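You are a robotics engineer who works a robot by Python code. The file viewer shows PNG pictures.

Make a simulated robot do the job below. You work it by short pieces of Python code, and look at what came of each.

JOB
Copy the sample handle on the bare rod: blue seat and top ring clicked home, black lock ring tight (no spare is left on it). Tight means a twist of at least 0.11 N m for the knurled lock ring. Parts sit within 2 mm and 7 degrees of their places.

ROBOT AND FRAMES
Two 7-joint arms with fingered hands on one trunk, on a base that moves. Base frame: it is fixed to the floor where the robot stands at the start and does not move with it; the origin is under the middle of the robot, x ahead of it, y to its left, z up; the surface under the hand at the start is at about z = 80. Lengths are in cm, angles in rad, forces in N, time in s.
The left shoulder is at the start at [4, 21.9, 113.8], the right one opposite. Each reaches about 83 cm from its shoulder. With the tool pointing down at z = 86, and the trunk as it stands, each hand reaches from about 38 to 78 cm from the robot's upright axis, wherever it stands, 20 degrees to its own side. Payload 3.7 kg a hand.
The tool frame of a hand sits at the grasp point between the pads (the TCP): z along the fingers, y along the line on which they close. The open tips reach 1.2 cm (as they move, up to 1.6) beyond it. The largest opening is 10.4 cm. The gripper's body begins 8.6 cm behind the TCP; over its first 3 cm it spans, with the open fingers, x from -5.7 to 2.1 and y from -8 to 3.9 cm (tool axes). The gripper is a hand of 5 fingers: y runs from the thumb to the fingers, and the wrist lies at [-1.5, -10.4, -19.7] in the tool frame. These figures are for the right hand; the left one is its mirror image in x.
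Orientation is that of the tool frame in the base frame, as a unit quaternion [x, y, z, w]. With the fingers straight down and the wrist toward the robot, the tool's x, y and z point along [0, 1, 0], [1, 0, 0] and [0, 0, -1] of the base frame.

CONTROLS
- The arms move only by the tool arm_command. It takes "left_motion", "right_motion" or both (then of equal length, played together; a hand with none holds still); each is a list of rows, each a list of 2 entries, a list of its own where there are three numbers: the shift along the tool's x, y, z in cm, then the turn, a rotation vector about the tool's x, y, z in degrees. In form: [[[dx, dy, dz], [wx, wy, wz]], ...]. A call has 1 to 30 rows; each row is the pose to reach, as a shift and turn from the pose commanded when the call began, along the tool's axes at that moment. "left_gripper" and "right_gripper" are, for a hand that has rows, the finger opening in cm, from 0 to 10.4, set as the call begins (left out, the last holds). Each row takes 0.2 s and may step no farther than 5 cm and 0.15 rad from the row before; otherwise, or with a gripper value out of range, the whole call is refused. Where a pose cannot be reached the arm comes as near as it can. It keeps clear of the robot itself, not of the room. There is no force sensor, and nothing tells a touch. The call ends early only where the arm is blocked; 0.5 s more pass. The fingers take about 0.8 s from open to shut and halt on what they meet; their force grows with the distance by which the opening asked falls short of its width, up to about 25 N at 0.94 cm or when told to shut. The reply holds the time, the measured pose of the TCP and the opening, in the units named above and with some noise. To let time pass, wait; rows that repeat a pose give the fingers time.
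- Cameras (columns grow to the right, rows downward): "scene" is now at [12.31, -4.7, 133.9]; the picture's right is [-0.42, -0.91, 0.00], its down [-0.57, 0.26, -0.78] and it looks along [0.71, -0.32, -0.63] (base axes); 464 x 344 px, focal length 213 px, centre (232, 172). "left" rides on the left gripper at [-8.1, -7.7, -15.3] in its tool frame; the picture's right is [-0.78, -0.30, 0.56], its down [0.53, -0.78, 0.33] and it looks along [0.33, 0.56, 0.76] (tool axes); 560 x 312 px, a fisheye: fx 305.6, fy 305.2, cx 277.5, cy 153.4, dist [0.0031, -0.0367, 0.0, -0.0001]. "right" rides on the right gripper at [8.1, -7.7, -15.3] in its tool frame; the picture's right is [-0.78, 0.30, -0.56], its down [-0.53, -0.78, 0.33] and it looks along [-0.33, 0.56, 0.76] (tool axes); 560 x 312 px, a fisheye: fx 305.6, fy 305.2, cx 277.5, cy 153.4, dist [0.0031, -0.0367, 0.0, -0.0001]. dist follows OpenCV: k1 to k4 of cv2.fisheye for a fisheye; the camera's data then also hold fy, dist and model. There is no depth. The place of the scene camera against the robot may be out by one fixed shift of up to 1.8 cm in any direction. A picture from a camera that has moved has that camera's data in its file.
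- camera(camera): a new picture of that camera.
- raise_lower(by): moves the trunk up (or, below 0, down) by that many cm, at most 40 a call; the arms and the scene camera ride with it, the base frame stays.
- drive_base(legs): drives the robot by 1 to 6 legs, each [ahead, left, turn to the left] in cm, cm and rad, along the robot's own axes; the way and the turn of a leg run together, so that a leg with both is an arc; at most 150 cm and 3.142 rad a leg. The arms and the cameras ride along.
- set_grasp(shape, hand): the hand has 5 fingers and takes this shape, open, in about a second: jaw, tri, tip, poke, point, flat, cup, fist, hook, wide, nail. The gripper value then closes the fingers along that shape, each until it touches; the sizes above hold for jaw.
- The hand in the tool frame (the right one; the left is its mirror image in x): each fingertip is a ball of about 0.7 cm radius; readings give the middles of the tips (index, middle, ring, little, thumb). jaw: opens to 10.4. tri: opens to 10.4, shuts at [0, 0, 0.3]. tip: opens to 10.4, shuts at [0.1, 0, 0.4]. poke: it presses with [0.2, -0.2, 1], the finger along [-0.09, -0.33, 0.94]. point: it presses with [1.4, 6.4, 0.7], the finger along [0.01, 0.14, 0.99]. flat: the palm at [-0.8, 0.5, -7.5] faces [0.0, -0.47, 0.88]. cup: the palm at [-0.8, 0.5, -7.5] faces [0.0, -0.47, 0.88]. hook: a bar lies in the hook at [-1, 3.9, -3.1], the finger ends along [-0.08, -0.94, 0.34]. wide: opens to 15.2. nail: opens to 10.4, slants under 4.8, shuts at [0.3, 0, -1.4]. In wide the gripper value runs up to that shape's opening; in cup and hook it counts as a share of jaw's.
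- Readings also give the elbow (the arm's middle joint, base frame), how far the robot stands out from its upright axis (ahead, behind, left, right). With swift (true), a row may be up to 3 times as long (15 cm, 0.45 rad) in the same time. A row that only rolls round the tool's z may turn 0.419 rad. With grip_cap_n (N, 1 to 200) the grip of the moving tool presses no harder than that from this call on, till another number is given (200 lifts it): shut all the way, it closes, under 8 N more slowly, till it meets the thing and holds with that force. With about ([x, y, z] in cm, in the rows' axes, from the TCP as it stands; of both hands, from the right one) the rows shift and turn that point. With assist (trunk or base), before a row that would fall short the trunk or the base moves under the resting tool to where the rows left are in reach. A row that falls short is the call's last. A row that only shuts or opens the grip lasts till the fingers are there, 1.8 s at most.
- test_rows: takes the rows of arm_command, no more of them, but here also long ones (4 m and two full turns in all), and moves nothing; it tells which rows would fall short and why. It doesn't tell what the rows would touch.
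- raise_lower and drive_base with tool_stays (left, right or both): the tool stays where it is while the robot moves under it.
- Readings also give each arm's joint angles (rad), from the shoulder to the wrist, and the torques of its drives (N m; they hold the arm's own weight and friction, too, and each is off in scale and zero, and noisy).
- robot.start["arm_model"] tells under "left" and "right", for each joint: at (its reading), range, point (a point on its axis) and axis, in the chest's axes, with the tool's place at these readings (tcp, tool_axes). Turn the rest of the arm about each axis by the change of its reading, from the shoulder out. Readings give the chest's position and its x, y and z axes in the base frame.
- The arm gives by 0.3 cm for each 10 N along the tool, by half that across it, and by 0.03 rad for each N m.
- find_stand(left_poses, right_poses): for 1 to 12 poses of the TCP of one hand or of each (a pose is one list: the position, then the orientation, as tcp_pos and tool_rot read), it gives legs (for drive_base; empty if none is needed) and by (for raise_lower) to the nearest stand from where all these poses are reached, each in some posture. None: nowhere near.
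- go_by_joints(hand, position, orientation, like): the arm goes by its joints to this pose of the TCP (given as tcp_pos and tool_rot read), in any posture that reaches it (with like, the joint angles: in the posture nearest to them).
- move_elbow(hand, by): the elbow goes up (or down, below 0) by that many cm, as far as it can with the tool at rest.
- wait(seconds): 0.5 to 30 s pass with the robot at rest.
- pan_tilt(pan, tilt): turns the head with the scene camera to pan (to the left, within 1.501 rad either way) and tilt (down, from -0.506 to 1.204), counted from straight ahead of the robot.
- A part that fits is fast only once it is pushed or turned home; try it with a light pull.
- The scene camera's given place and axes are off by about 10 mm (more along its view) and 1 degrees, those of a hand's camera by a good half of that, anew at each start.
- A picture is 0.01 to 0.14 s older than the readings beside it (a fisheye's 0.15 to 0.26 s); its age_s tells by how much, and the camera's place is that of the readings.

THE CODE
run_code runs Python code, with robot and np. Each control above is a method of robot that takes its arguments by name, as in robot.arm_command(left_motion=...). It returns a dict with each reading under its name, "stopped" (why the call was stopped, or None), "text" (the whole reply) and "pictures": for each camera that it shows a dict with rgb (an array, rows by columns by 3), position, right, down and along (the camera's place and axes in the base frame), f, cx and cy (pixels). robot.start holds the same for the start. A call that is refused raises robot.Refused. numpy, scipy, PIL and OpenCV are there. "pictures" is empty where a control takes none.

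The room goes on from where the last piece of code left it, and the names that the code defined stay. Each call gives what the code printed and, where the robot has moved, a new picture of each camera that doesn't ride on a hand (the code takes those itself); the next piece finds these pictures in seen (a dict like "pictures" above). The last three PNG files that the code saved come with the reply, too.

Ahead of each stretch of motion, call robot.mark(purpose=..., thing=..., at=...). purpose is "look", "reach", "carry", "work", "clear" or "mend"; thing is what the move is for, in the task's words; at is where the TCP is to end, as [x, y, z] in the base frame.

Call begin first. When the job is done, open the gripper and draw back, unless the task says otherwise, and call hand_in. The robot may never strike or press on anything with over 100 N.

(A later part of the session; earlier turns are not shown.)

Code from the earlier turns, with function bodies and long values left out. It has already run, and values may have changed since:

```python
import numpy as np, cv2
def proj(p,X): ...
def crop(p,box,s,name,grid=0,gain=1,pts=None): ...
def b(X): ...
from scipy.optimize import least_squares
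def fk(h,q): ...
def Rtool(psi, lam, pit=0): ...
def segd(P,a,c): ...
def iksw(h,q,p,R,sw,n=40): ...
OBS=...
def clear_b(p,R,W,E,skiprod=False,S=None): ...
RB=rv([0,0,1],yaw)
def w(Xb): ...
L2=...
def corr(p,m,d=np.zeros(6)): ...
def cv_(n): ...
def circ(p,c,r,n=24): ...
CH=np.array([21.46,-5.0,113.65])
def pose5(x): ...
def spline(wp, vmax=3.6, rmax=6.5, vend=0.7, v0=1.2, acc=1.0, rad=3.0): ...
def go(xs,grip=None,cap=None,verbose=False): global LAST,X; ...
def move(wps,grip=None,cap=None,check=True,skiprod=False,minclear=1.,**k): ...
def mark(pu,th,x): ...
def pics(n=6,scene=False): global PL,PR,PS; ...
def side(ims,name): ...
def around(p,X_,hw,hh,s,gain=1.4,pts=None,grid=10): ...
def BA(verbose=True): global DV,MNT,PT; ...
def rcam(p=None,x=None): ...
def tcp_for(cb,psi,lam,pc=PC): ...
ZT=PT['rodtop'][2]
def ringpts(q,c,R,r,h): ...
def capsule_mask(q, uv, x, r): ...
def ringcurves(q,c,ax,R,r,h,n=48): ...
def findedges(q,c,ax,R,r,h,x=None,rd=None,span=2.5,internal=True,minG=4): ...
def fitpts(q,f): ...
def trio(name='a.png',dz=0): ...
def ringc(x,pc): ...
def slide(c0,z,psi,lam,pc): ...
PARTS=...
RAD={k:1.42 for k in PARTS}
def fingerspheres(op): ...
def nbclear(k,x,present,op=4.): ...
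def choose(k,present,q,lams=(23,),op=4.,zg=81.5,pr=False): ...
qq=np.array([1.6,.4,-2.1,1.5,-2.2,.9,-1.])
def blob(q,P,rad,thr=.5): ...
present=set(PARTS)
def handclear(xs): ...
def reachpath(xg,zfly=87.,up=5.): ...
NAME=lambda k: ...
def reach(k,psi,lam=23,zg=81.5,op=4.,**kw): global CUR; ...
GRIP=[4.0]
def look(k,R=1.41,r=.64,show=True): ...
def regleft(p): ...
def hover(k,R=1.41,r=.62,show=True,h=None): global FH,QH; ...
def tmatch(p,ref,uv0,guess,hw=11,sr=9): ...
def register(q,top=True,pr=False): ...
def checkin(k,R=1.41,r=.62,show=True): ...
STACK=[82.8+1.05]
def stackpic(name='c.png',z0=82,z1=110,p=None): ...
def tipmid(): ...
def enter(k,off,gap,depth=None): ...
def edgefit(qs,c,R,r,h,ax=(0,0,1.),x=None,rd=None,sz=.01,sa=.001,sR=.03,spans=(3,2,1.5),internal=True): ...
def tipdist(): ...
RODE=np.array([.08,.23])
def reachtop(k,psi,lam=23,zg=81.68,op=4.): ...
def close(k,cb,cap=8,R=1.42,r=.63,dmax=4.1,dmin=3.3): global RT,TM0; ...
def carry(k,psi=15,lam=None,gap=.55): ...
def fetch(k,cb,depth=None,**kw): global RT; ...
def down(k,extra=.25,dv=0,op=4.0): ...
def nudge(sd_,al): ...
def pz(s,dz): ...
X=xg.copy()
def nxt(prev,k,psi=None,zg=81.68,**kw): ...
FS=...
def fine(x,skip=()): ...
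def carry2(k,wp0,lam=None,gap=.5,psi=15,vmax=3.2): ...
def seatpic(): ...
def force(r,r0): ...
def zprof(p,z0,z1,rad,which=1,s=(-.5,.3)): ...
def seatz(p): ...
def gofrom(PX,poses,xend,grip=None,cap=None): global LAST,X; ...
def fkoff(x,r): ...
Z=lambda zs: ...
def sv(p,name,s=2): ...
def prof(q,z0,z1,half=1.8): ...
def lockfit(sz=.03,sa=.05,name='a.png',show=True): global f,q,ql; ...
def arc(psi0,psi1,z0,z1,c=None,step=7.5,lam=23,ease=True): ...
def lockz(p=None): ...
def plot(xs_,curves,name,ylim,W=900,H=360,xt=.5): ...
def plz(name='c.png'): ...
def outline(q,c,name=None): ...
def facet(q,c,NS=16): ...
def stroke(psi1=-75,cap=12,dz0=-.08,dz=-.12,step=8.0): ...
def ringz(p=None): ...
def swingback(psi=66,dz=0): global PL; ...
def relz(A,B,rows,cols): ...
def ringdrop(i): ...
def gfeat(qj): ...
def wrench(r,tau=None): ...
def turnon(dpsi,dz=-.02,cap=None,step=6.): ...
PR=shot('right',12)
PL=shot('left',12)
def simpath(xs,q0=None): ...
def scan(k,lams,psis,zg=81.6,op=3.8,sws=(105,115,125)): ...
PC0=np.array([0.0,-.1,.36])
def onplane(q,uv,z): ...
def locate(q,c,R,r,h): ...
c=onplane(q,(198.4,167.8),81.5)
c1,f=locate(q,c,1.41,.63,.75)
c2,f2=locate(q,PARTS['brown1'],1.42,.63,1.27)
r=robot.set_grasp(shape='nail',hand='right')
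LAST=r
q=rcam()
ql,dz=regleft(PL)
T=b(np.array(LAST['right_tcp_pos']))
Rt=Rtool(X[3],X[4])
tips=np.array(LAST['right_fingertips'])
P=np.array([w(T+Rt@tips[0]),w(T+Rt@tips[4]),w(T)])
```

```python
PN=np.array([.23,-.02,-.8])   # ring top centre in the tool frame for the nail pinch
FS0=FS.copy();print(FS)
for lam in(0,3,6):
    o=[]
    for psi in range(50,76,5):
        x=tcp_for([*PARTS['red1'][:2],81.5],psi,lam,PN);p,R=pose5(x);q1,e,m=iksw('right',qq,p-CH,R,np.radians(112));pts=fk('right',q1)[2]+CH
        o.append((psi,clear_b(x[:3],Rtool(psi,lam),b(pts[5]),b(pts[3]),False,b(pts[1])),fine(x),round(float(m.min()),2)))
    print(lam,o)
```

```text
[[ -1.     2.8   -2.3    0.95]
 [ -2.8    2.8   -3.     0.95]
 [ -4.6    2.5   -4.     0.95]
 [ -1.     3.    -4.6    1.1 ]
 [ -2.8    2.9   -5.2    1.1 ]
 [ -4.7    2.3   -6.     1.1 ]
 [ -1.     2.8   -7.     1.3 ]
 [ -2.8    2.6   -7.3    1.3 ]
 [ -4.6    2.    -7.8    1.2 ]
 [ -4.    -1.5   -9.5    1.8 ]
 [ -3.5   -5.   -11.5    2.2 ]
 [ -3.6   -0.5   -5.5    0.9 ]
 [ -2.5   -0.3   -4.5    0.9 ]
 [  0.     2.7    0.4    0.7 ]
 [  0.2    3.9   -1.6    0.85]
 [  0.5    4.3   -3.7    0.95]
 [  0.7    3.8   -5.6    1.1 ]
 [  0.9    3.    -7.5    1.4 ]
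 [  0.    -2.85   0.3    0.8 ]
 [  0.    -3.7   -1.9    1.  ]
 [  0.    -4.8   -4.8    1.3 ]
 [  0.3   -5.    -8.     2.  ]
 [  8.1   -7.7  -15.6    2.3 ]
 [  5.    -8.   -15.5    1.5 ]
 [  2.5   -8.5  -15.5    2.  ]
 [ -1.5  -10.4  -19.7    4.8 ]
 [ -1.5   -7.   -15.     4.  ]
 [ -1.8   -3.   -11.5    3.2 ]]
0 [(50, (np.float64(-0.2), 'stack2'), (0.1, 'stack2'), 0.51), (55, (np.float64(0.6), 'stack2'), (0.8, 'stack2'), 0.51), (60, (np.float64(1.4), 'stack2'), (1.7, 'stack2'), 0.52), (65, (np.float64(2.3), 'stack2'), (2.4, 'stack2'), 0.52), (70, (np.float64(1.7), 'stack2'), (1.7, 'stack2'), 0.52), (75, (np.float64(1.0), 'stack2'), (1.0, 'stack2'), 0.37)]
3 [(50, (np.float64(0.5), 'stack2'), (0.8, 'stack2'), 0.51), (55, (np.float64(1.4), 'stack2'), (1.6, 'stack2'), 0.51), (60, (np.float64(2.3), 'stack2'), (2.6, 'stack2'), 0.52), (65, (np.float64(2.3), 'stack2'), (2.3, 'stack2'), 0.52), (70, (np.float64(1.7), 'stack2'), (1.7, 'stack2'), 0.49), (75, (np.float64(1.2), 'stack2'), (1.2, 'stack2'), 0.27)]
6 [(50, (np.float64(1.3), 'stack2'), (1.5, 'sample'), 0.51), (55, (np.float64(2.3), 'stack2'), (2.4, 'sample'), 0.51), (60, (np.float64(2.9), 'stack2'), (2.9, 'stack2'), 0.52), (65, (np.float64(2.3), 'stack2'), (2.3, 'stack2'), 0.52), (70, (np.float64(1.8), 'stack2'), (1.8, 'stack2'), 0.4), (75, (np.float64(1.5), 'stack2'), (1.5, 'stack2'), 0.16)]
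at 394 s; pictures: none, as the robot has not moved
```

```python
xg=tcp_for([*PARTS['red1'][:2],81.5],61,4,PN)+[-.1,-.02,0,0,0];xh=xg.copy();xh[2]=81.0
wp=[np.r_[11.5,6,109,52,5],xg+[.5,0,15,0,0],xh];rad=[5,6]
xs=spline([X]+wp,v0=.9,rad=rad,vend=.45,vmax=3.2);print(xg,len(xs),[fine(x)[0] for x in xs]);print(simpath(xs))
assert min(fine(x)[0] for x in xs[2:])>1.9
mark('mend','red spacer: pick it up again',xg);move(wp,v0=.9,rad=rad,vend=.45,vmax=3.2,minclear=1.)
def nlook(k,R,r,h,ztop,sa=.001,sz=.01,c=None,name='a.png'):
    global q,ql,f
    pics(5);q=rcam();q['isright']=True;ql=corr(PL,MNT['left'],DV['L2']);c=np.r_[PARTS[k][:2],ztop] if c is None else c
    f=edgefit([q],w(c),R,r,h,x=X,rd=LAST,sR=.015,sa=sa,sz=sz,spans=(4,2.5,1.5));cb=b(f['c']);Rt=Rtool(X[3],X[4]);tm=X[:3]+Rt@tipmid();d=cb-tm;a=np.radians(X[3])
    print('seen',cb,'tilt',(RB.T@f['ax'])[:2],'left %.2f along %.2f'%(d[:2]@[-np.sin(a),np.cos(a)],d[:2]@[np.cos(a),np.sin(a)]),'in tool',Rt.T@(cb-X[:3]),'R r h %.2f %.2f %.2f'%(f['R'],f['r'],f['h']),f['n'],round(f['med'],2),'tipdist %.2f'%tipdist(),wrench(LAST)[:20])
    side([around(q,f['c'],50,50,6,1.7,fitpts(q,f)),around(ql,f['c'],25,25,12,1.6)],name);return cb,d
cb,d=nlook('red1',1.41,.63,.75,81.5)
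```

```text
[11.78  9.9  80.69 61.    4.  ] 17 [2.2, 1.9, 2.8, 4.5, 6.3, 7.6, 7.8, 7.5, 6.7, 4.9, 3.9, 3.2, 3.1, 2.8, 2.8, 2.8, 2.8]
('ikerr 0.000 minq6 0.46 margin 0.33 maxdq 0.15', array([ 1.71,  0.29, -2.24,  1.47, -1.99,  0.46, -2.06]), (np.float64(2.7), 'stack2'))
rows 17 clear (2.7, 'stack2', array([12., 10., 81., 61.,  4.]))
t 398.4 X [11.78  9.9  81.   61.    4.  ] err [0.09 0.01 0.06] [-0.17 -0.25  0.09] w 4.02 tips [0.23, 2.69, -1.39] [0.1, -2.73, -1.46] elb [  9. -26. 116.] q [1.688, 0.319, -2.185, 1.487, -2.007, 0.497, -2.086] stopped None
seen [11.4   9.97 81.5 ] tilt [-0. -0.] left 0.30 along -0.10 in tool [ 0.4  -0.12 -0.47] R r h 1.41 0.63 0.74 [107] 0.23 tipdist 5.42 F [-0.2 -3.   1.2]
at 398 s; pictures: scene, a.png
```

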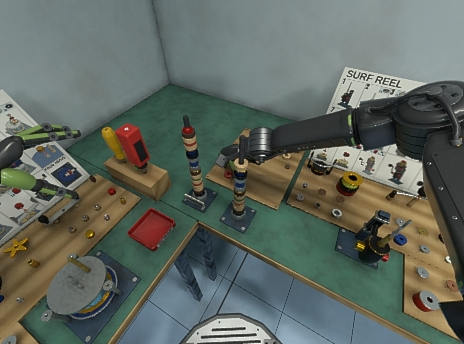

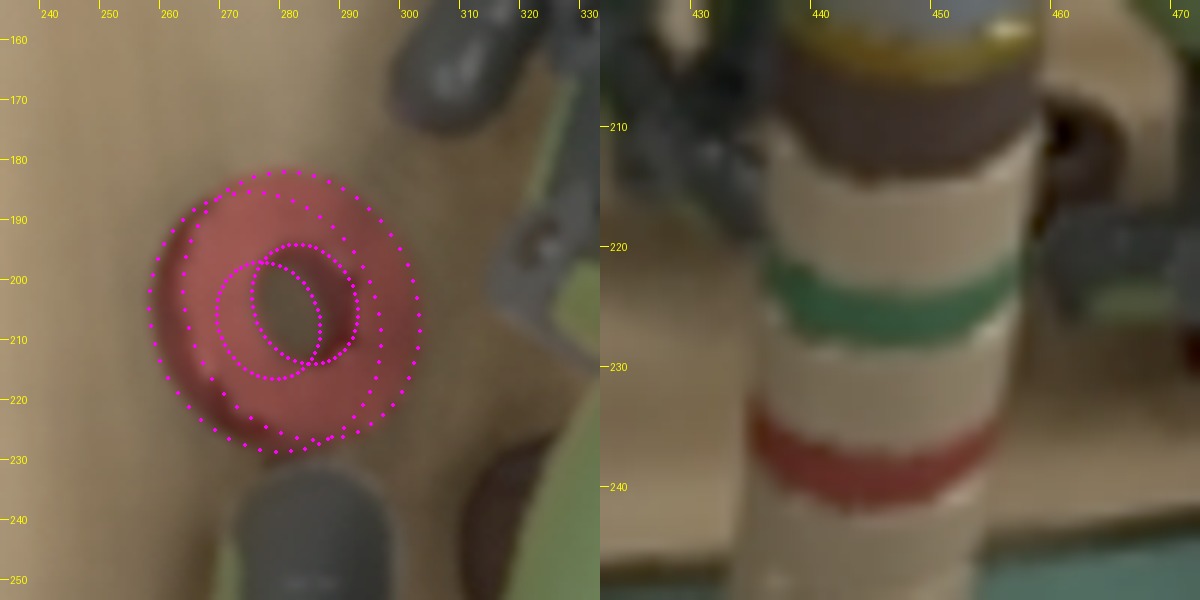

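```python
side([crop(q,(230,140,380,312),5,None,10,1.8,None),around(ql,w(PARTS['top']),25,25,14,1.7)],'a.png')
```

```text
at 398 s; pictures: a.png
```

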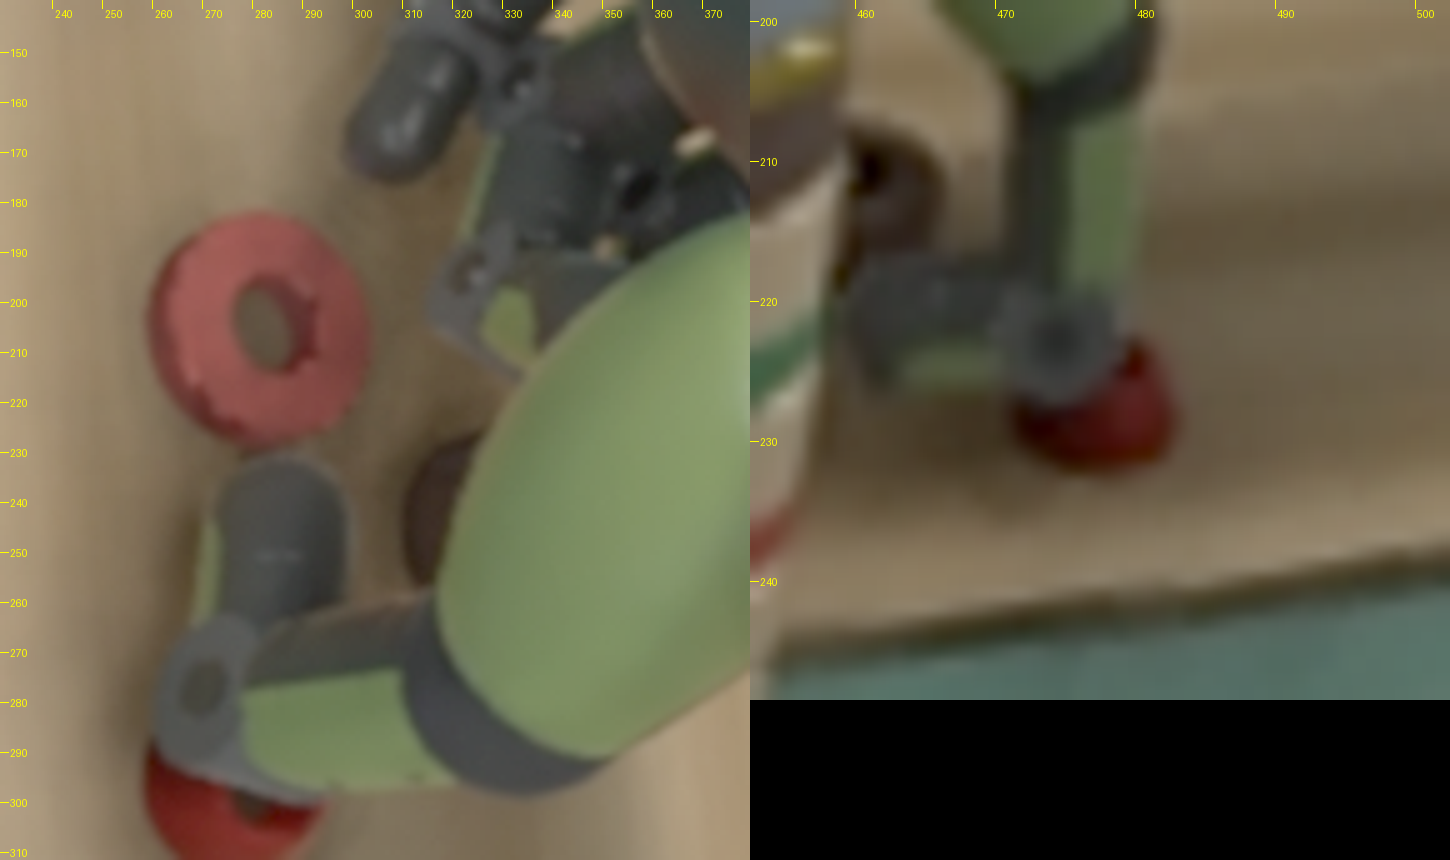

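```python
uv,sc=tmatch(ql,L2,(447.9,76),proj(ql,PT['samtop'])+[0,5],9,5);dd=uv-np.array([447.9,76]);ql2=dict(cv_('L2'),rgb=ql['rgb']);ql2['cx']+=dd[0];ql2['cy']+=dd[1]
def tri(obs,x0):
    s=least_squares(lambda p:np.concatenate([(proj(c,w(p))-np.array(u))*wt for c,u,wt in obs]),x0);return s.x,np.round(s.fun,2)
K,res_=tri([(q,(269.5,277),1),(ql2,(474.5,223),1)],[9,6,82.5]);Rt=Rtool(X[3],X[4]);print('knuckle',K,res_,'tool',Rt.T@(K-X[:3]))
Tt,res_=tri([(q,(281,298),1),(ql2,(478.3,224),1)],[10.4,4.5,81.7]);print('top ring top',Tt,res_,'tool',Rt.T@(Tt-X[:3]),PARTS['top'],proj(ql2,w(PARTS['top'])),proj(q,w(PARTS['top'])))
```

```text
knuckle [ 8.91  5.79 82.97] [ 0.06 -0.14  0.5   0.21] tool [ 0.65 -4.98 -1.93]
top ring top [10.1   4.43 81.79] [ 0.11 -0.33  1.08  0.37] tool [-1.13 -5.59 -0.87] [10.43  4.49 81.71] [478.58 223.74] [285.17 295.78]
at 398 s; pictures: none, as the robot has not moved
```

```python
PN=np.array([.2,-.02,-.8]);xg=tcp_for(cb,56,5.5,PN);print(xg,fine(xg));F1=LAST
x1=xg.copy();x1[2]=80.85;x2=xg.copy();x2[2]=80.5;x3=xg.copy();x3[2]=80.3
go([x1,x2,x3]);print(force(LAST,F1));cb,d=nlook('red1',1.41,.63,.75,81.5)
```

```text
[11.51  9.92 80.68 56.    5.5 ] (2.2, 'stack2')
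t 399.3 X [11.51  9.92 80.3  56.    5.5 ] err [-0.   -0.08  0.23] [-0.11  0.08  0.04] w 4.02 tips [0.23, 2.69, -1.39] [0.1, -2.73, -1.46] elb [  9. -26. 115.] q [1.655, 0.328, -2.154, 1.503, -2.098, 0.55, -1.937] stopped None
[ 0.37  2.13 -1.92]
seen [11.69 10.12 81.5 ] tilt [-0. -0.] left -0.06 along 0.29 in tool [ 0.08  0.27 -1.2 ] R r h 1.42 0.64 0.75 [44] 0.3 tipdist 5.42 F [ 0.8 -0.4 -1.1]
at 399 s; pictures: scene, a.png
```

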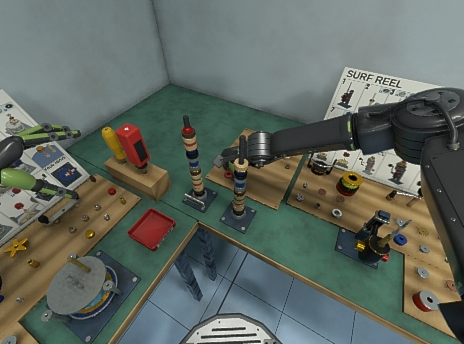

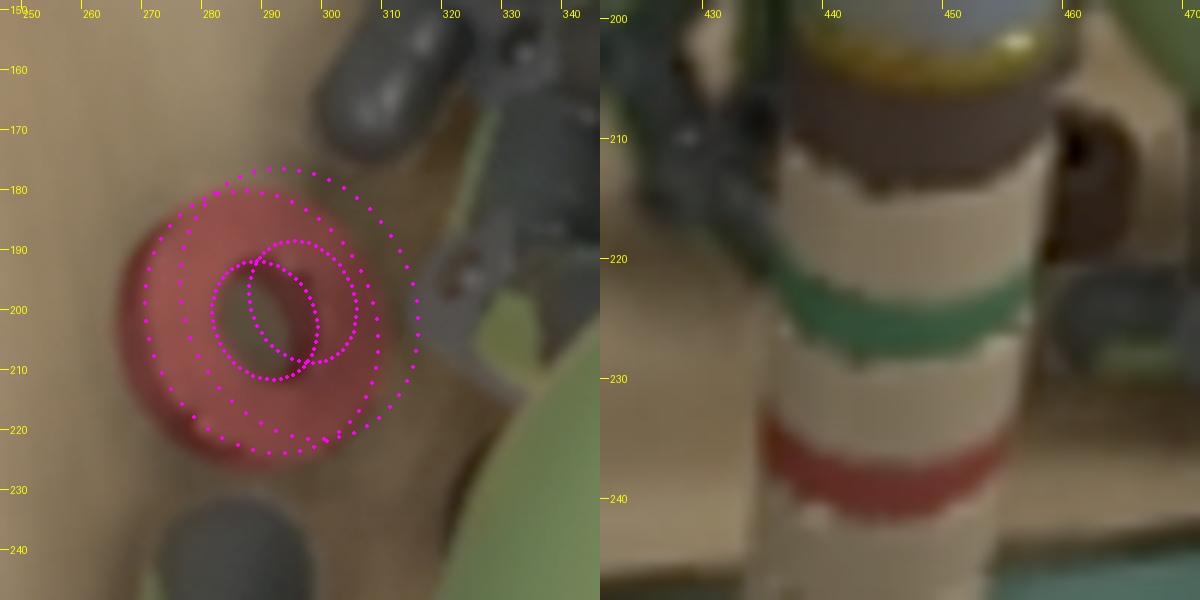

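```python
PARTS['red1']=np.array([11.33,10.0,81.5]);cb,d=nlook('red1',1.41,.63,.75,81.4)
assert abs(d[:2]@[-np.sin(np.radians(56)),np.cos(np.radians(56))])<.35
go([X],grip=0,cap=5);GRIP[0]=0
cb,d=nlook('red1',1.41,.63,.75,81.4,sa=.1,sz=.2,c=cb,name='b.png')
```

```text
seen [11.32 10.01 81.4 ] tilt [-0. -0.] left 0.18 along -0.02 in tool [ 0.31 -0.04 -1.07] R r h 1.41 0.64 0.73 [111] 0.23 tipdist 5.42 F [ 0.8 -0.4 -1.1]  
t 401.0 X [11.51  9.92 80.3  56.    5.5 ] err [ 0.1  -0.17  0.26] [-0.11  0.08  0.04] w 2.13 tips [0.3, 1.63, -1.25] [0.36, -2.01, -1.45] elb [  9. -26. 115.] q [1.656, 0.328, -2.154, 1.503, -2.093, 0.55, -1.941] stopped None
seen [11.2   9.85 81.31] tilt [-0.03 -0.03] left 0.02 along -0.05 in tool [ 0.31 -0.24 -0.98] R r h 1.41 0.63 0.74 [93] 0.18 tipdist 3.65 F [ 0.3 -1.  -1.6]
at 401 s; pictures: scene, a.png, b.png
```

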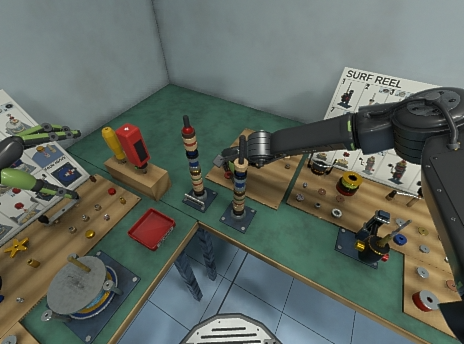

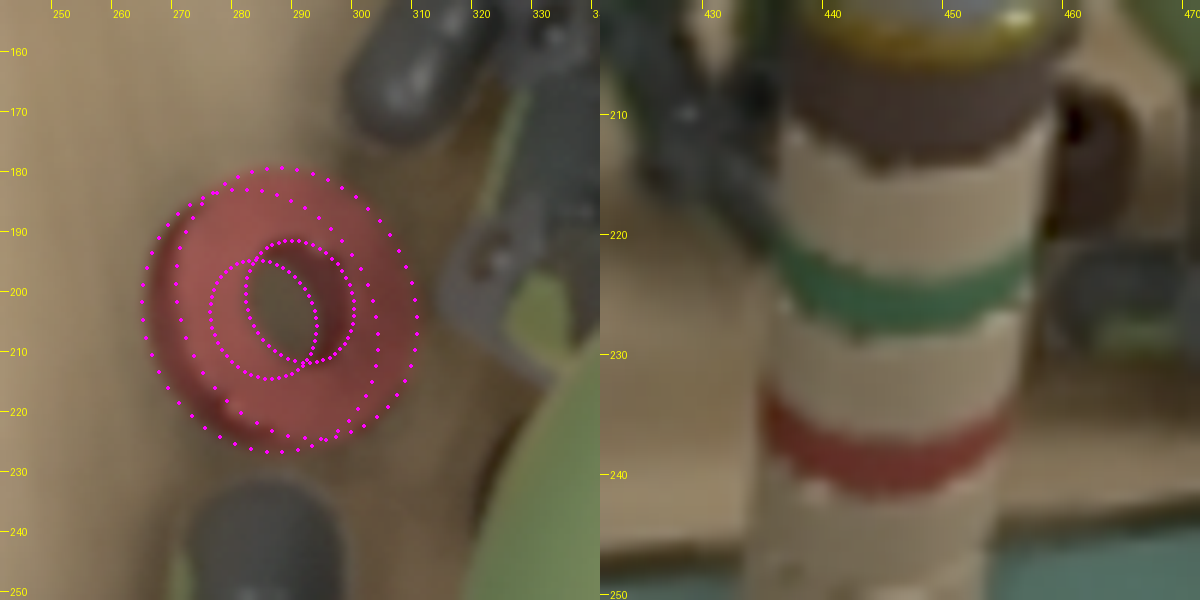

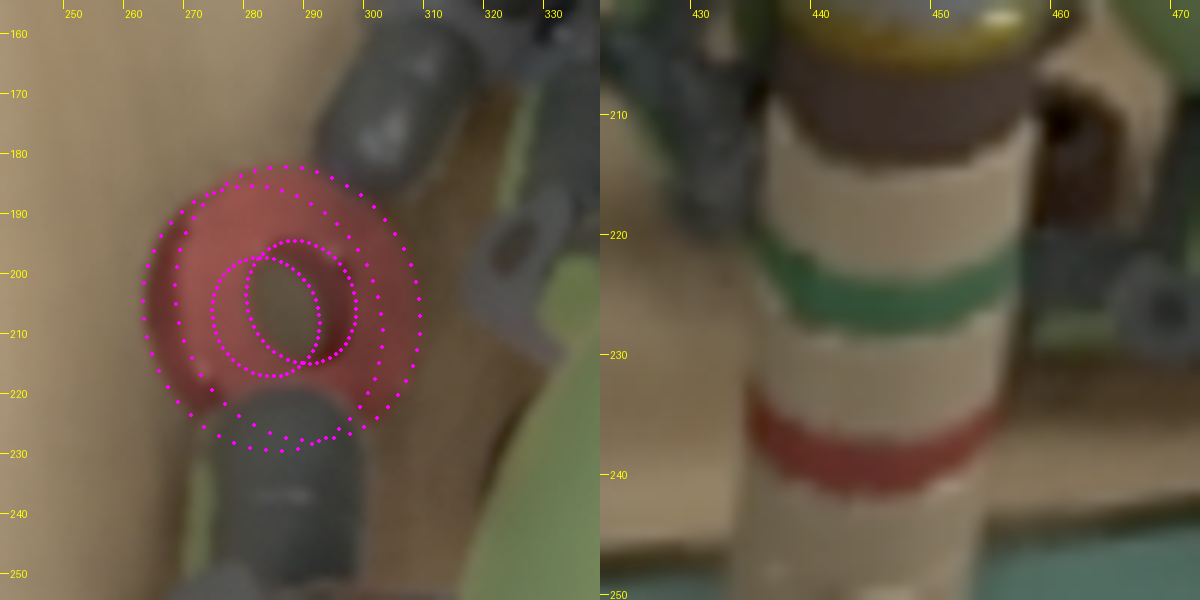

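```python
RT=Rtool(X[3],X[4]).T@(cb-X[:3]);TM0=tipmid();mark('carry','red spacer onto the bare rod',np.r_[RODE,109.5])
go([X+[0,0,.5,0,0],X+[0,0,1.2,0,0]])
cb,d=nlook('red1',1.41,.63,.75,81.4,sa=.1,sz=.3,c=ringc(X,RT),name='b.png')
```

```text
t 402.0 X [11.51  9.92 81.5  56.    5.5 ] err [0.14 0.02 0.24] [-0.11  0.08  0.04] w 2.1 tips [0.3, 1.63, -1.25] [0.31, -1.93, -1.41] elb [  9. -26. 116.] q [1.681, 0.335, -2.15, 1.517, -2.066, 0.559, -1.955] stopped None
seen [11.21  9.87 82.43] tilt [-0.05 -0.02] left 0.05 along -0.06 in tool [ 0.31 -0.21 -0.9 ] R r h 1.41 0.63 0.75 [74] 0.25 tipdist 3.56 F [ 0.1 -1.7 -0.1]
at 402 s; pictures: scene, b.png
```

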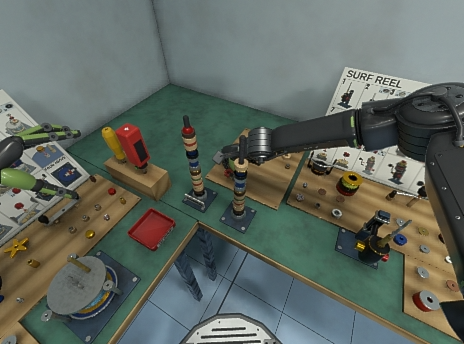

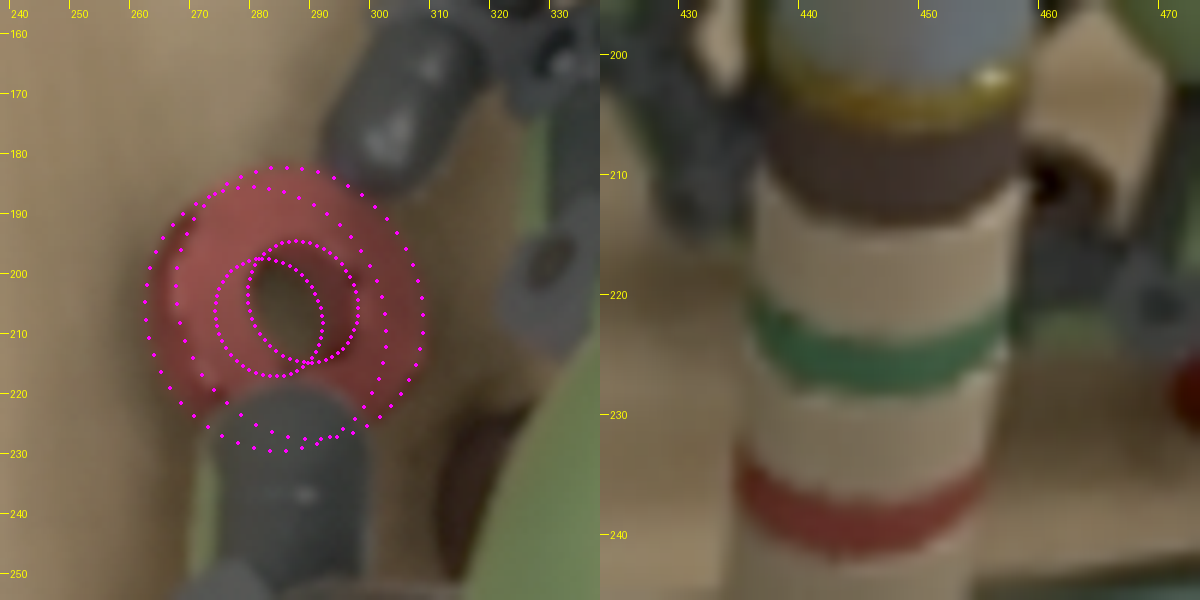

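```python
qA=dict(q);cA=cb.copy();r=robot.wait(seconds=2);LAST=r;print(r['right_fingertips'])
cb,d=nlook('red1',1.41,.63,.75,81.4,sa=.1,sz=.3,c=cb,name='b.png')
side([around(qA,w(cA),35,35,8,1.7),around(q,w(cA),35,35,8,1.7)],'a.png')
```

```text
[[0.3, 1.63, -1.25], [-0.92, -0.27, -5.61], [-2.52, -0.56, -6.37], [-3.67, -0.61, -6.92], [0.31, -1.93, -1.41]]
seen [11.2   9.87 82.43] tilt [-0.07 -0.02] left 0.06 along -0.07 in tool [ 0.32 -0.22 -0.91] R r h 1.41 0.62 0.75 [82] 0.24 tipdist 3.56 F [ 0.  -1.7 -0.1]
at 404 s; pictures: scene, b.png, a.png
```

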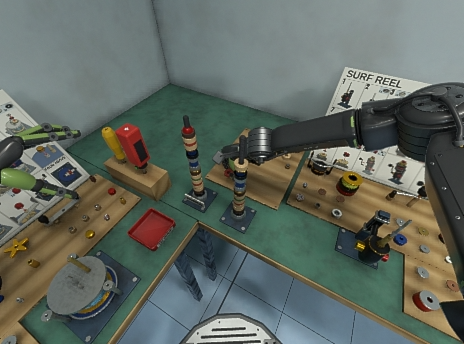

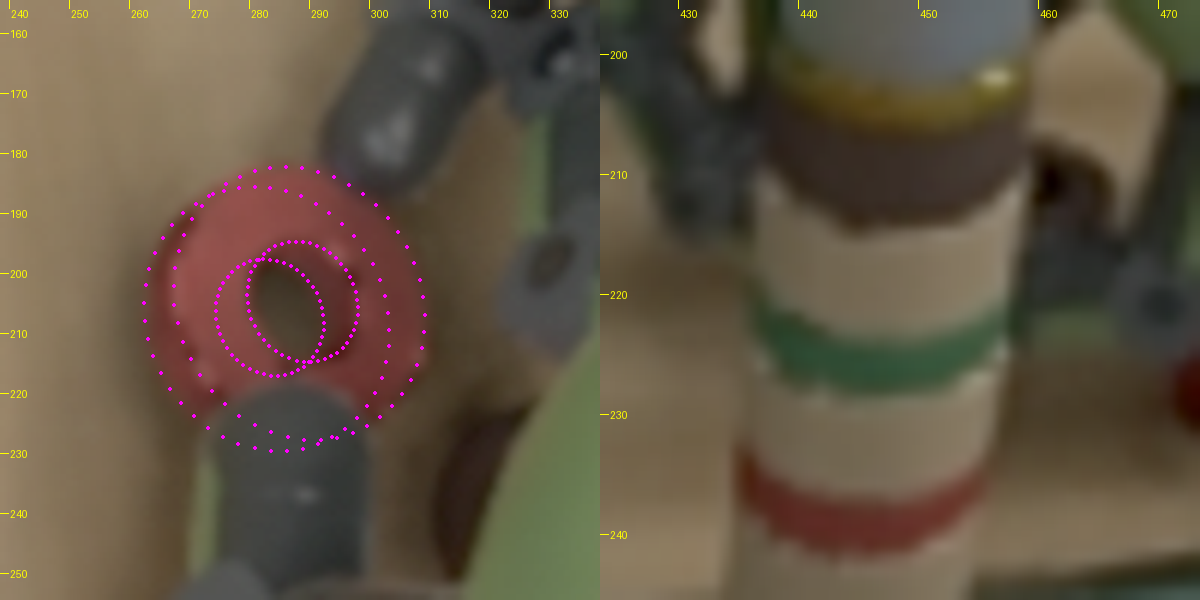

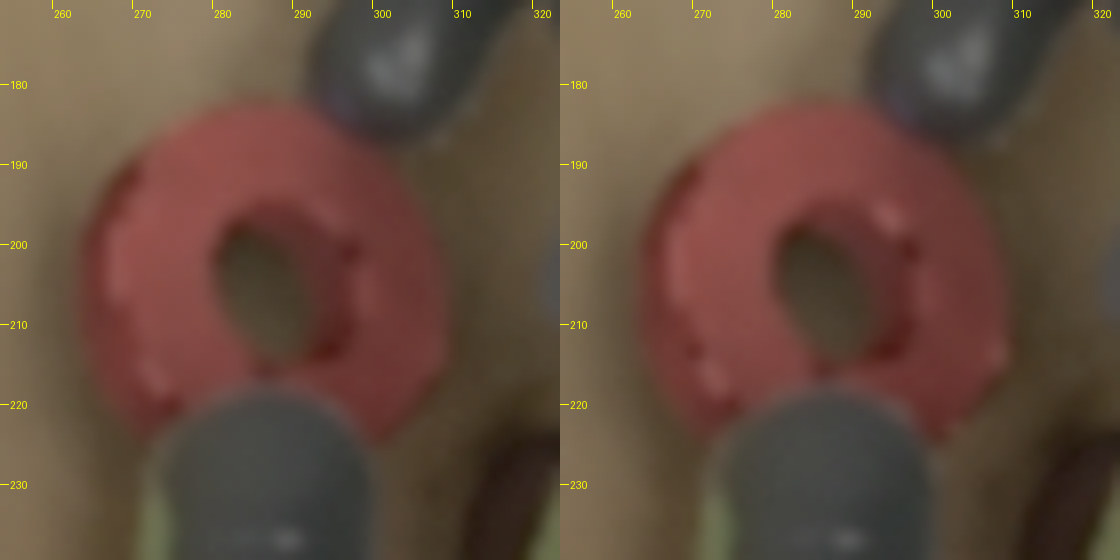

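```python
present.discard('red1');RT=Rtool(X[3],X[4]).T@(cb-X[:3]);TM0=tipmid()
xh=tcp_for([RODE[0]-.03,RODE[1]+.03,ZT+.75+.55],15,8,RT)
wp=[X+[.8,-.3,13,0,0],np.r_[11,6,106,48,7],np.r_[4,2,xh[2]+2.8,25,8],xh+[0,0,2,0,0],xh];rad=[6,5,5,1.5]
xs=spline([X]+wp,v0=.8,rad=rad,vend=.45,vmax=3.0);print(len(xs),[fine(x)[0] for x in xs]);print(simpath(xs[:-5]))
assert min(fine(x)[0] for x in xs[:-3])>1.6
mark('carry','red spacer onto the bare rod',xh);move(wp,v0=.8,rad=rad,vend=.45,vmax=3.0,skiprod=True,minclear=1.);print('tipdist %.2f'%tipdist())
try: off,gap=hover('red1',R=1.41,r=.63)
except Exception as e: print('hover',e)
```

```text
19 [2.4, 2.5, 2.6, 2.9, 4.0, 5.0, 6.3, 6.7, 6.6, 5.8, 5.0, 3.8, 2.8, 2.0, 1.7, 1.7, 2.0, 1.6, 1.4]
('ikerr 0.000 minq6 0.56 margin 0.42 maxdq 0.12', array([ 2.42,  0.46, -2.  ,  1.92, -1.5 ,  1.13, -1.59]), (np.float64(2.6), 'sample'))
rows 19 clear (2.2, 'stack2', array([12., 10., 83., 56.,  6.]))
t 408.8 X [  0.31   0.13 109.15  15.     8.  ] err [-0.06  0.06  0.03] [-0.21 -0.27  0.27] w 2.1 tips [0.3, 1.63, -1.25] [0.31, -1.93, -1.41] elb [ -0. -34. 137.] q [2.484, 0.389, -1.979, 2.089, -1.506, 1.253, -1.197] stopped None
tipdist 3.56
reg 6 [-0.01 -0.18 -0.07] [-0.08 -0.05  0.59] res 0.13 sc 0.88
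ring top [  0.03   0.1  110.06] tilt [-0.03  0.01] gap 0.52 corr [0.03 0.14] rodlat [-0.26 -0.47  0.04] R r h 1.41 0.63 0.74 [90, 26] 0.33 dzL -0.06
at 409 s; pictures: scene, a.png
```

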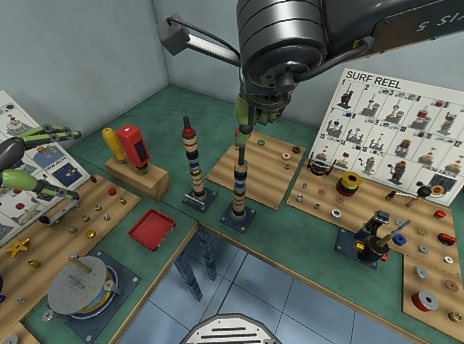

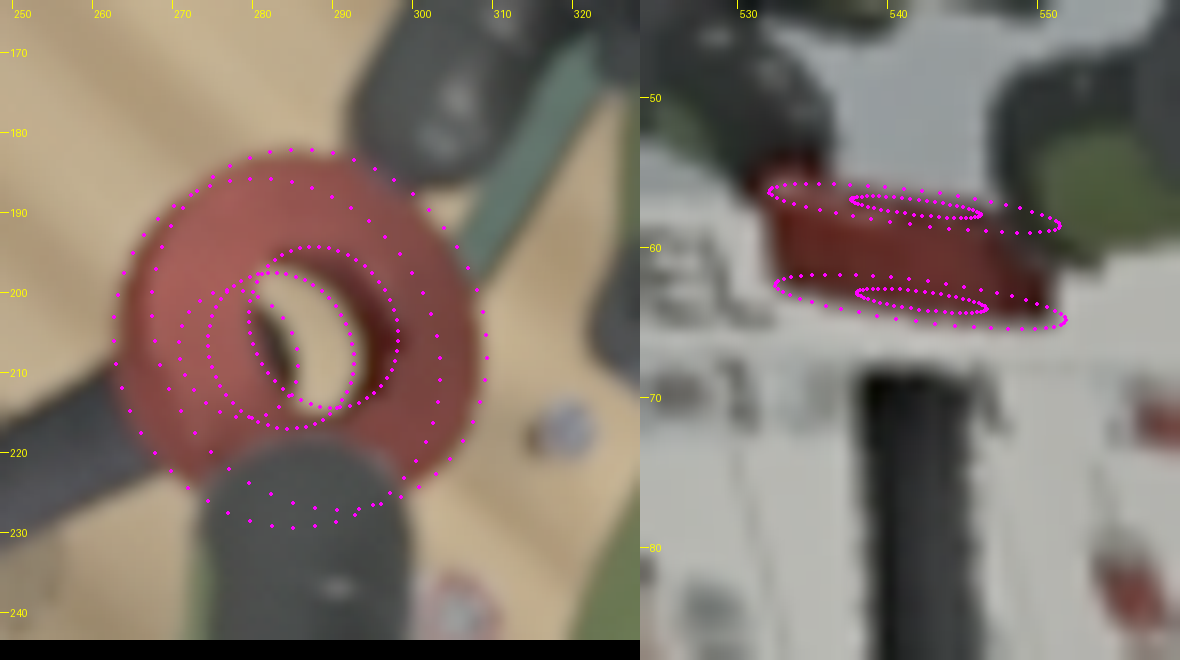

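```python
enter('red1',off,gap,depth=.8);f=checkin('red1',R=1.41,r=.63);print('tipdist %.2f'%tipdist())
```

```text
t 409.9 X [  0.34   0.27 107.82  15.     8.  ] err [-0.04 -0.05  0.19] [-0.26 -0.36 -0.06] w 2.1 tips [0.3, 1.63, -1.25] [0.31, -1.93, -1.41] elb [ -0. -33. 137.] q [2.477, 0.372, -2.007, 2.103, -1.531, 1.227, -1.162] stopped None
reg 6 [ 0.07 -0.21  0.01] [-0.11  0.02  0.12] res 0.19 sc 0.83
ring top [  0.14   0.17 108.78] tilt [-0.02  0.02] [74] 0.18
tipdist 3.56
at 410 s; pictures: scene, b.png
```

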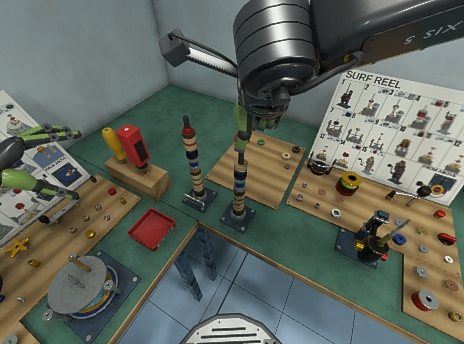

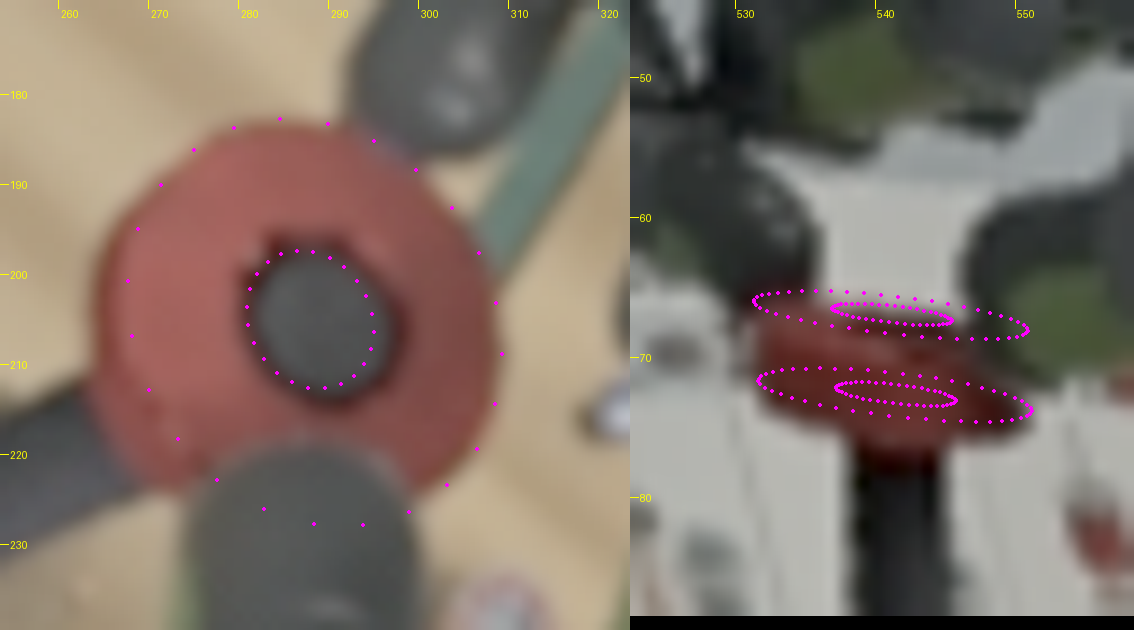

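```python
xt=X+[0,0,-5.0,0,0];mark('carry','red spacer down the rod',xt);move([xt],skiprod=True,vmax=2.0,v0=.6,acc=.6,vend=.45)
mark('clear','red spacer',X);go([X],grip=4.0);GRIP[0]=4.0;STACK[0]=102.73
OBS['stack2']=((.1,.28,94),(.1,.28,101.5),1.45)
pics(5);stackpic('b.png',97,109)
FSN=FS0.copy();FSN[13]=[.23,2.7,-1.4,.95];FSN[14]=[.3,4.6,-2.6,.9];FSN[15]=[.5,4.9,-4.7,.95];FSN[18]=[.2,-2.75,-1.45,1.];FSN[19]=[-.1,-5.0,-1.9,.9];FSN[20]=[0,-5.3,-4.8,1.3]
def fine2(x,F,parts=(),skip=()):
    P=x[:3]+F[:,:3]@Rtool(x[3],x[4]).T
    d={k:(segd(P,np.array(a,float),np.array(c,float))-F[:,3]-rr).min() for k,(a,c,rr) in OBS.items() if k not in skip}
    for n in parts: d[n]=(np.hypot(np.maximum(np.hypot(*(P[:,:2]-PARTS[n][:2]).T)-RAD[n],0),np.maximum(P[:,2]-PARTS[n][2],0))-F[:,3]).min()
    k=min(d,key=d.get);return round(float(d[k]),1),k
for nm,F,pc,zt in(('nail',FSN,np.array([.25,-.1,-1.48]),82.02),('tip',FS0,PC0,81.68)):
    for lam in(0,5,10,15):
        o=[]
        for psi in range(-60,81,10):
            x=tcp_for([*PARTS['cork5'][:2],zt],psi,lam,pc);p,R=pose5(x);q1,e,m=iksw('right',qq,p-CH,R,np.radians(115))
            c=fine2(x,F,present-{'cork5'})
            if c[0]>.9 and m.min()>.1 and e<.01: o.append((psi,c))
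        print(nm,lam,o)
```

```text
rows 5 clear (4.5, 'stack2', array([  0.,   0., 103.,  15.,   8.]))
t 411.3 X [  0.34   0.27 102.82  15.     8.  ] err [-0.17 -0.05  0.16] [-0.26 -0.36 -0.06] w 2.1 tips [0.3, 1.63, -1.25] [0.16, -2.06, -1.44] elb [  1. -31. 135.] q [2.391, 0.34, -2.068, 2.171, -1.679, 1.185, -1.019] stopped None
t 412.6 X [  0.34   0.27 102.82  15.     8.  ] err [0.09 0.05 0.18] [-0.26 -0.36 -0.06] w 4.04 tips [0.16, 2.71, -1.35] [0.07, -2.75, -1.51] elb [  1. -31. 135.] q [2.389, 0.339, -2.068, 2.169, -1.681, 1.185, -1.021] stopped None
nail 0 [(-60, (1.4, 'brown4'))]
nail 5 [(-60, (1.4, 'brown4'))]
nail 10 [(-60, (1.4, 'brown4'))]
nail 15 [(-60, (1.4, 'brown4')), (-50, (1.0, 'bailL'))]
tip 0 [(-60, (1.6, 'brown4')), (-50, (1.2, 'brown4')), (0, (1.0, 'brown4')), (10, (1.4, 'brown4')), (20, (1.8, 'brown4')), (30, (2.1, 'brown4')), (40, (2.2, 'brown4')), (50, (2.3, 'brown4'))]
tip 5 [(-60, (1.7, 'brown4')), (-50, (1.3, 'brown4')), (0, (1.0, 'brown4')), (10, (1.4, 'brown4')), (20, (1.7, 'brown4')), (30, (1.8, 'brown4')), (40, (1.9, 'brown4')), (50, (2.0, 'brown4'))]
tip 10 [(-60, (1.6, 'bailL')), (-50, (1.0, 'wire0')), (0, (1.0, 'brown4')), (10, (1.3, 'brown4')), (20, (1.5, 'brown4')), (30, (1.5, 'brown4')), (40, (1.6, 'brown4'))]
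tip 15 [(-60, (1.6, 'bailL')), (20, (1.1, 'bailL')), (30, (1.2, 'brown4')), (40, (1.2, 'brown4'))]
at 413 s; pictures: scene, b.png
```

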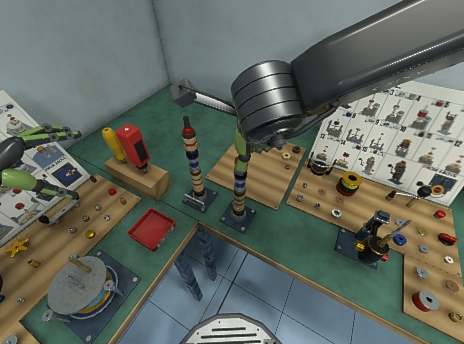

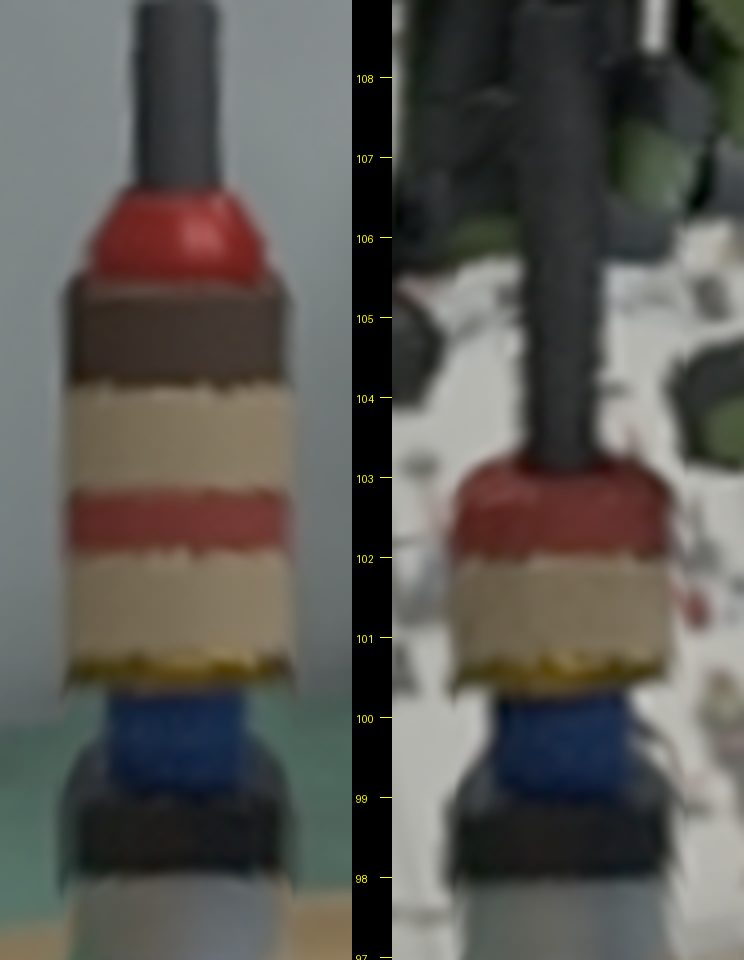

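```python
xg=tcp_for([*PARTS['cork5'][:2],81.68],35,5,PC0)+[-.05,0,0,0,0]
wp=[X+[1.1,-3.6,1.5,0,0],np.r_[10,-3.5,103,22,7],np.r_[25,-1.8,93,35,5],xg+[0,.2,4.5,0,0],xg];rad=[2.5,6,5,3]
xs=spline([X]+wp,v0=.9,rad=rad,vend=.45,vmax=3.4);print(len(xs),[fine2(x,FS0,present-{'cork5'}) for x in xs]);print(simpath(xs))
```

```text
16 [(1.0, 'stack2'), (2.3, 'stack2'), (3.1, 'stack2'), (4.7, 'stack2'), (6.4, 'rod'), (6.7, 'rod'), (6.6, 'rod'), (7.4, 'rod'), (8.9, 'rod'), (10.0, 'wire0'), (7.6, 'bailL'), (5.8, 'bailL'), (4.4, 'brown4'), (3.0, 'brown4'), (2.6, 'brown4'), (1.8, 'brown4')]
('ikerr 0.000 minq6 0.45 margin 0.25 maxdq 0.13', array([ 1.73,  0.57, -2.31,  1.31, -1.8 ,  0.45, -2.14]), (np.float64(1.7), 'bailL'))
at 413 s; pictures: none, as the robot has not moved
```

```python
k='cork5';CUR=k;mark('reach','cork ring',xg)
LAST=robot.set_grasp(shape='tip',hand='right');print(LAST['right_fingertips'],LAST['stopped'])
move(wp,grip=4.0,v0=.9,rad=rad,vend=.45,vmax=3.4,minclear=.3);GRIP[0]=4.0
cb,sd_,al=look(k,R=1.42,r=.63)
```

```text
[[0.0, 5.52, 0.31], [-0.83, -0.44, -4.8], [-2.5, -0.71, -5.61], [-3.65, -0.86, -6.2], [0.13, -5.77, 0.14]] None
rows 16 clear (1.7, 'bailL', array([29., -3., 82., 35.,  5.]))
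t 418.0 X [28.73 -3.49 82.04 35.    5.  ] err [0.14 0.01 0.15] [-0.14 -0.18  0.15] w 3.9 tips [-0.02, 2.69, 0.45] [0.0, -2.76, 0.3] elb [ 10. -36. 115.] q [1.646, 0.628, -2.129, 1.312, -1.88, 0.55, -2.194] stopped None
seen [28.42 -3.49 82.02] map [28.68 -3.52 82.02] left of pinch 0.14 along -0.15 R r h 1.43 0.63 1.27 [110] 0.21
at 418 s; pictures: scene, a.png
```

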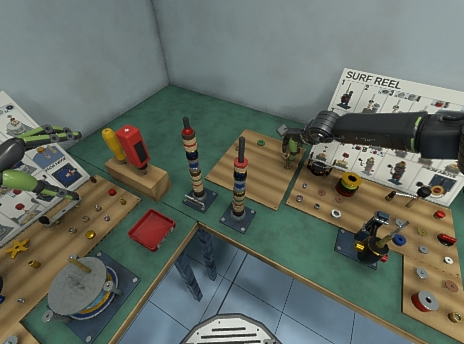

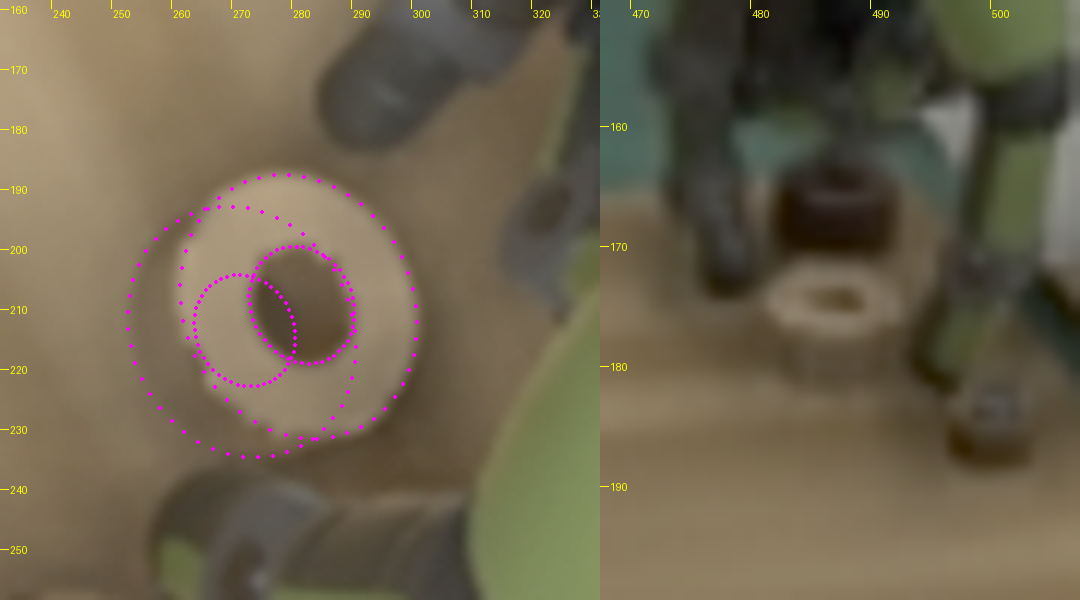

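```python
a=np.radians(X[3]);dd_=.12*np.array([-np.sin(a),np.cos(a)])-.08*np.array([np.cos(a),np.sin(a)])
go([X+[dd_[0],dd_[1],-.04,0,0]]);close('cork5',cb)
xh=tcp_for([RODE[0]-.03,RODE[1]+.03,ZT+1.28+.5],15,5,RT)
wp=[X+[0,.3,8,0,0],np.r_[18,-1,104,28,5],np.r_[5,0,xh[2]+2.6,18,5],xh+[0,0,2,0,0],xh];rad=[4,6,5,1.5]
xs=spline([X]+wp,v0=.6,rad=rad,vend=.45,vmax=3.4);print(len(xs),[fine(x)[0] for x in xs]);assert min(fine(x)[0] for x in xs)>1.2
mark('carry','cork ring onto the bare rod',xh);move(wp,v0=.6,rad=rad,vend=.45,vmax=3.4,skiprod=True,minclear=1.);print('tipdist %.2f'%tipdist());RT=RT+np.array([0,tipmid()[1]-TM0[1],0])
off,gap=hover('cork5',R=1.42,r=.63)
```

```text
t 418.5 X [28.6  -3.44 82.   35.    5.  ] err [0.03 0.04 0.11] [-0.14 -0.18  0.07] w 3.9 tips [-0.02, 2.69, 0.45] [0.0, -2.76, 0.3] elb [ 10. -36. 115.] q [1.646, 0.628, -2.129, 1.319, -1.888, 0.552, -2.183] stopped None
t 420.4 X [28.6  -3.44 82.   35.    5.  ] err [0.04 0.04 0.12] [-0.27 -0.27  0.07] w 2.29 tips [-0.07, 1.97, 0.4] [0.0, -1.92, 0.27] elb [ 10. -36. 115.] q [1.646, 0.628, -2.129, 1.319, -1.888, 0.552, -2.183] stopped None
tipdist 3.89
top in tool [ 0.   -0.07 -0.02] [98] 0.21
18 [3.2, 3.9, 5.2, 6.7, 9.2, 11.4, 10.7, 10.7, 11.2, 9.8, 7.9, 6.0, 4.1, 3.2, 3.0, 3.1, 2.5, 2.0]
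rows 18 clear (2.6, 'bailL', array([29., -3., 83., 35.,  5.]))
t 424.4 X [  0.12   0.28 110.55  15.     5.  ] err [-0.19  0.04  0.12] [ 0.   -0.02  0.15] w 2.29 tips [-0.07, 1.97, 0.4] [-0.04, -1.8, 0.23] elb [  1. -33. 136.] q [2.419, 0.389, -1.869, 2.037, -1.494, 1.391, -1.255] stopped None
tipdist 3.77
reg 6 [ 0.1  -0.18  0.05] [ 0.07 -0.03  0.36] res 0.21 sc 0.88
ring top [  0.17   0.12 110.66] tilt [-0.01 -0.01] gap 0.59 corr [-0.1  0.1] rodlat [-0.36 -0.46  0.06] R r h 1.41 0.64 1.27 [100, 26] 0.26 dzL 0.06
at 424 s; pictures: scene, a.png
```

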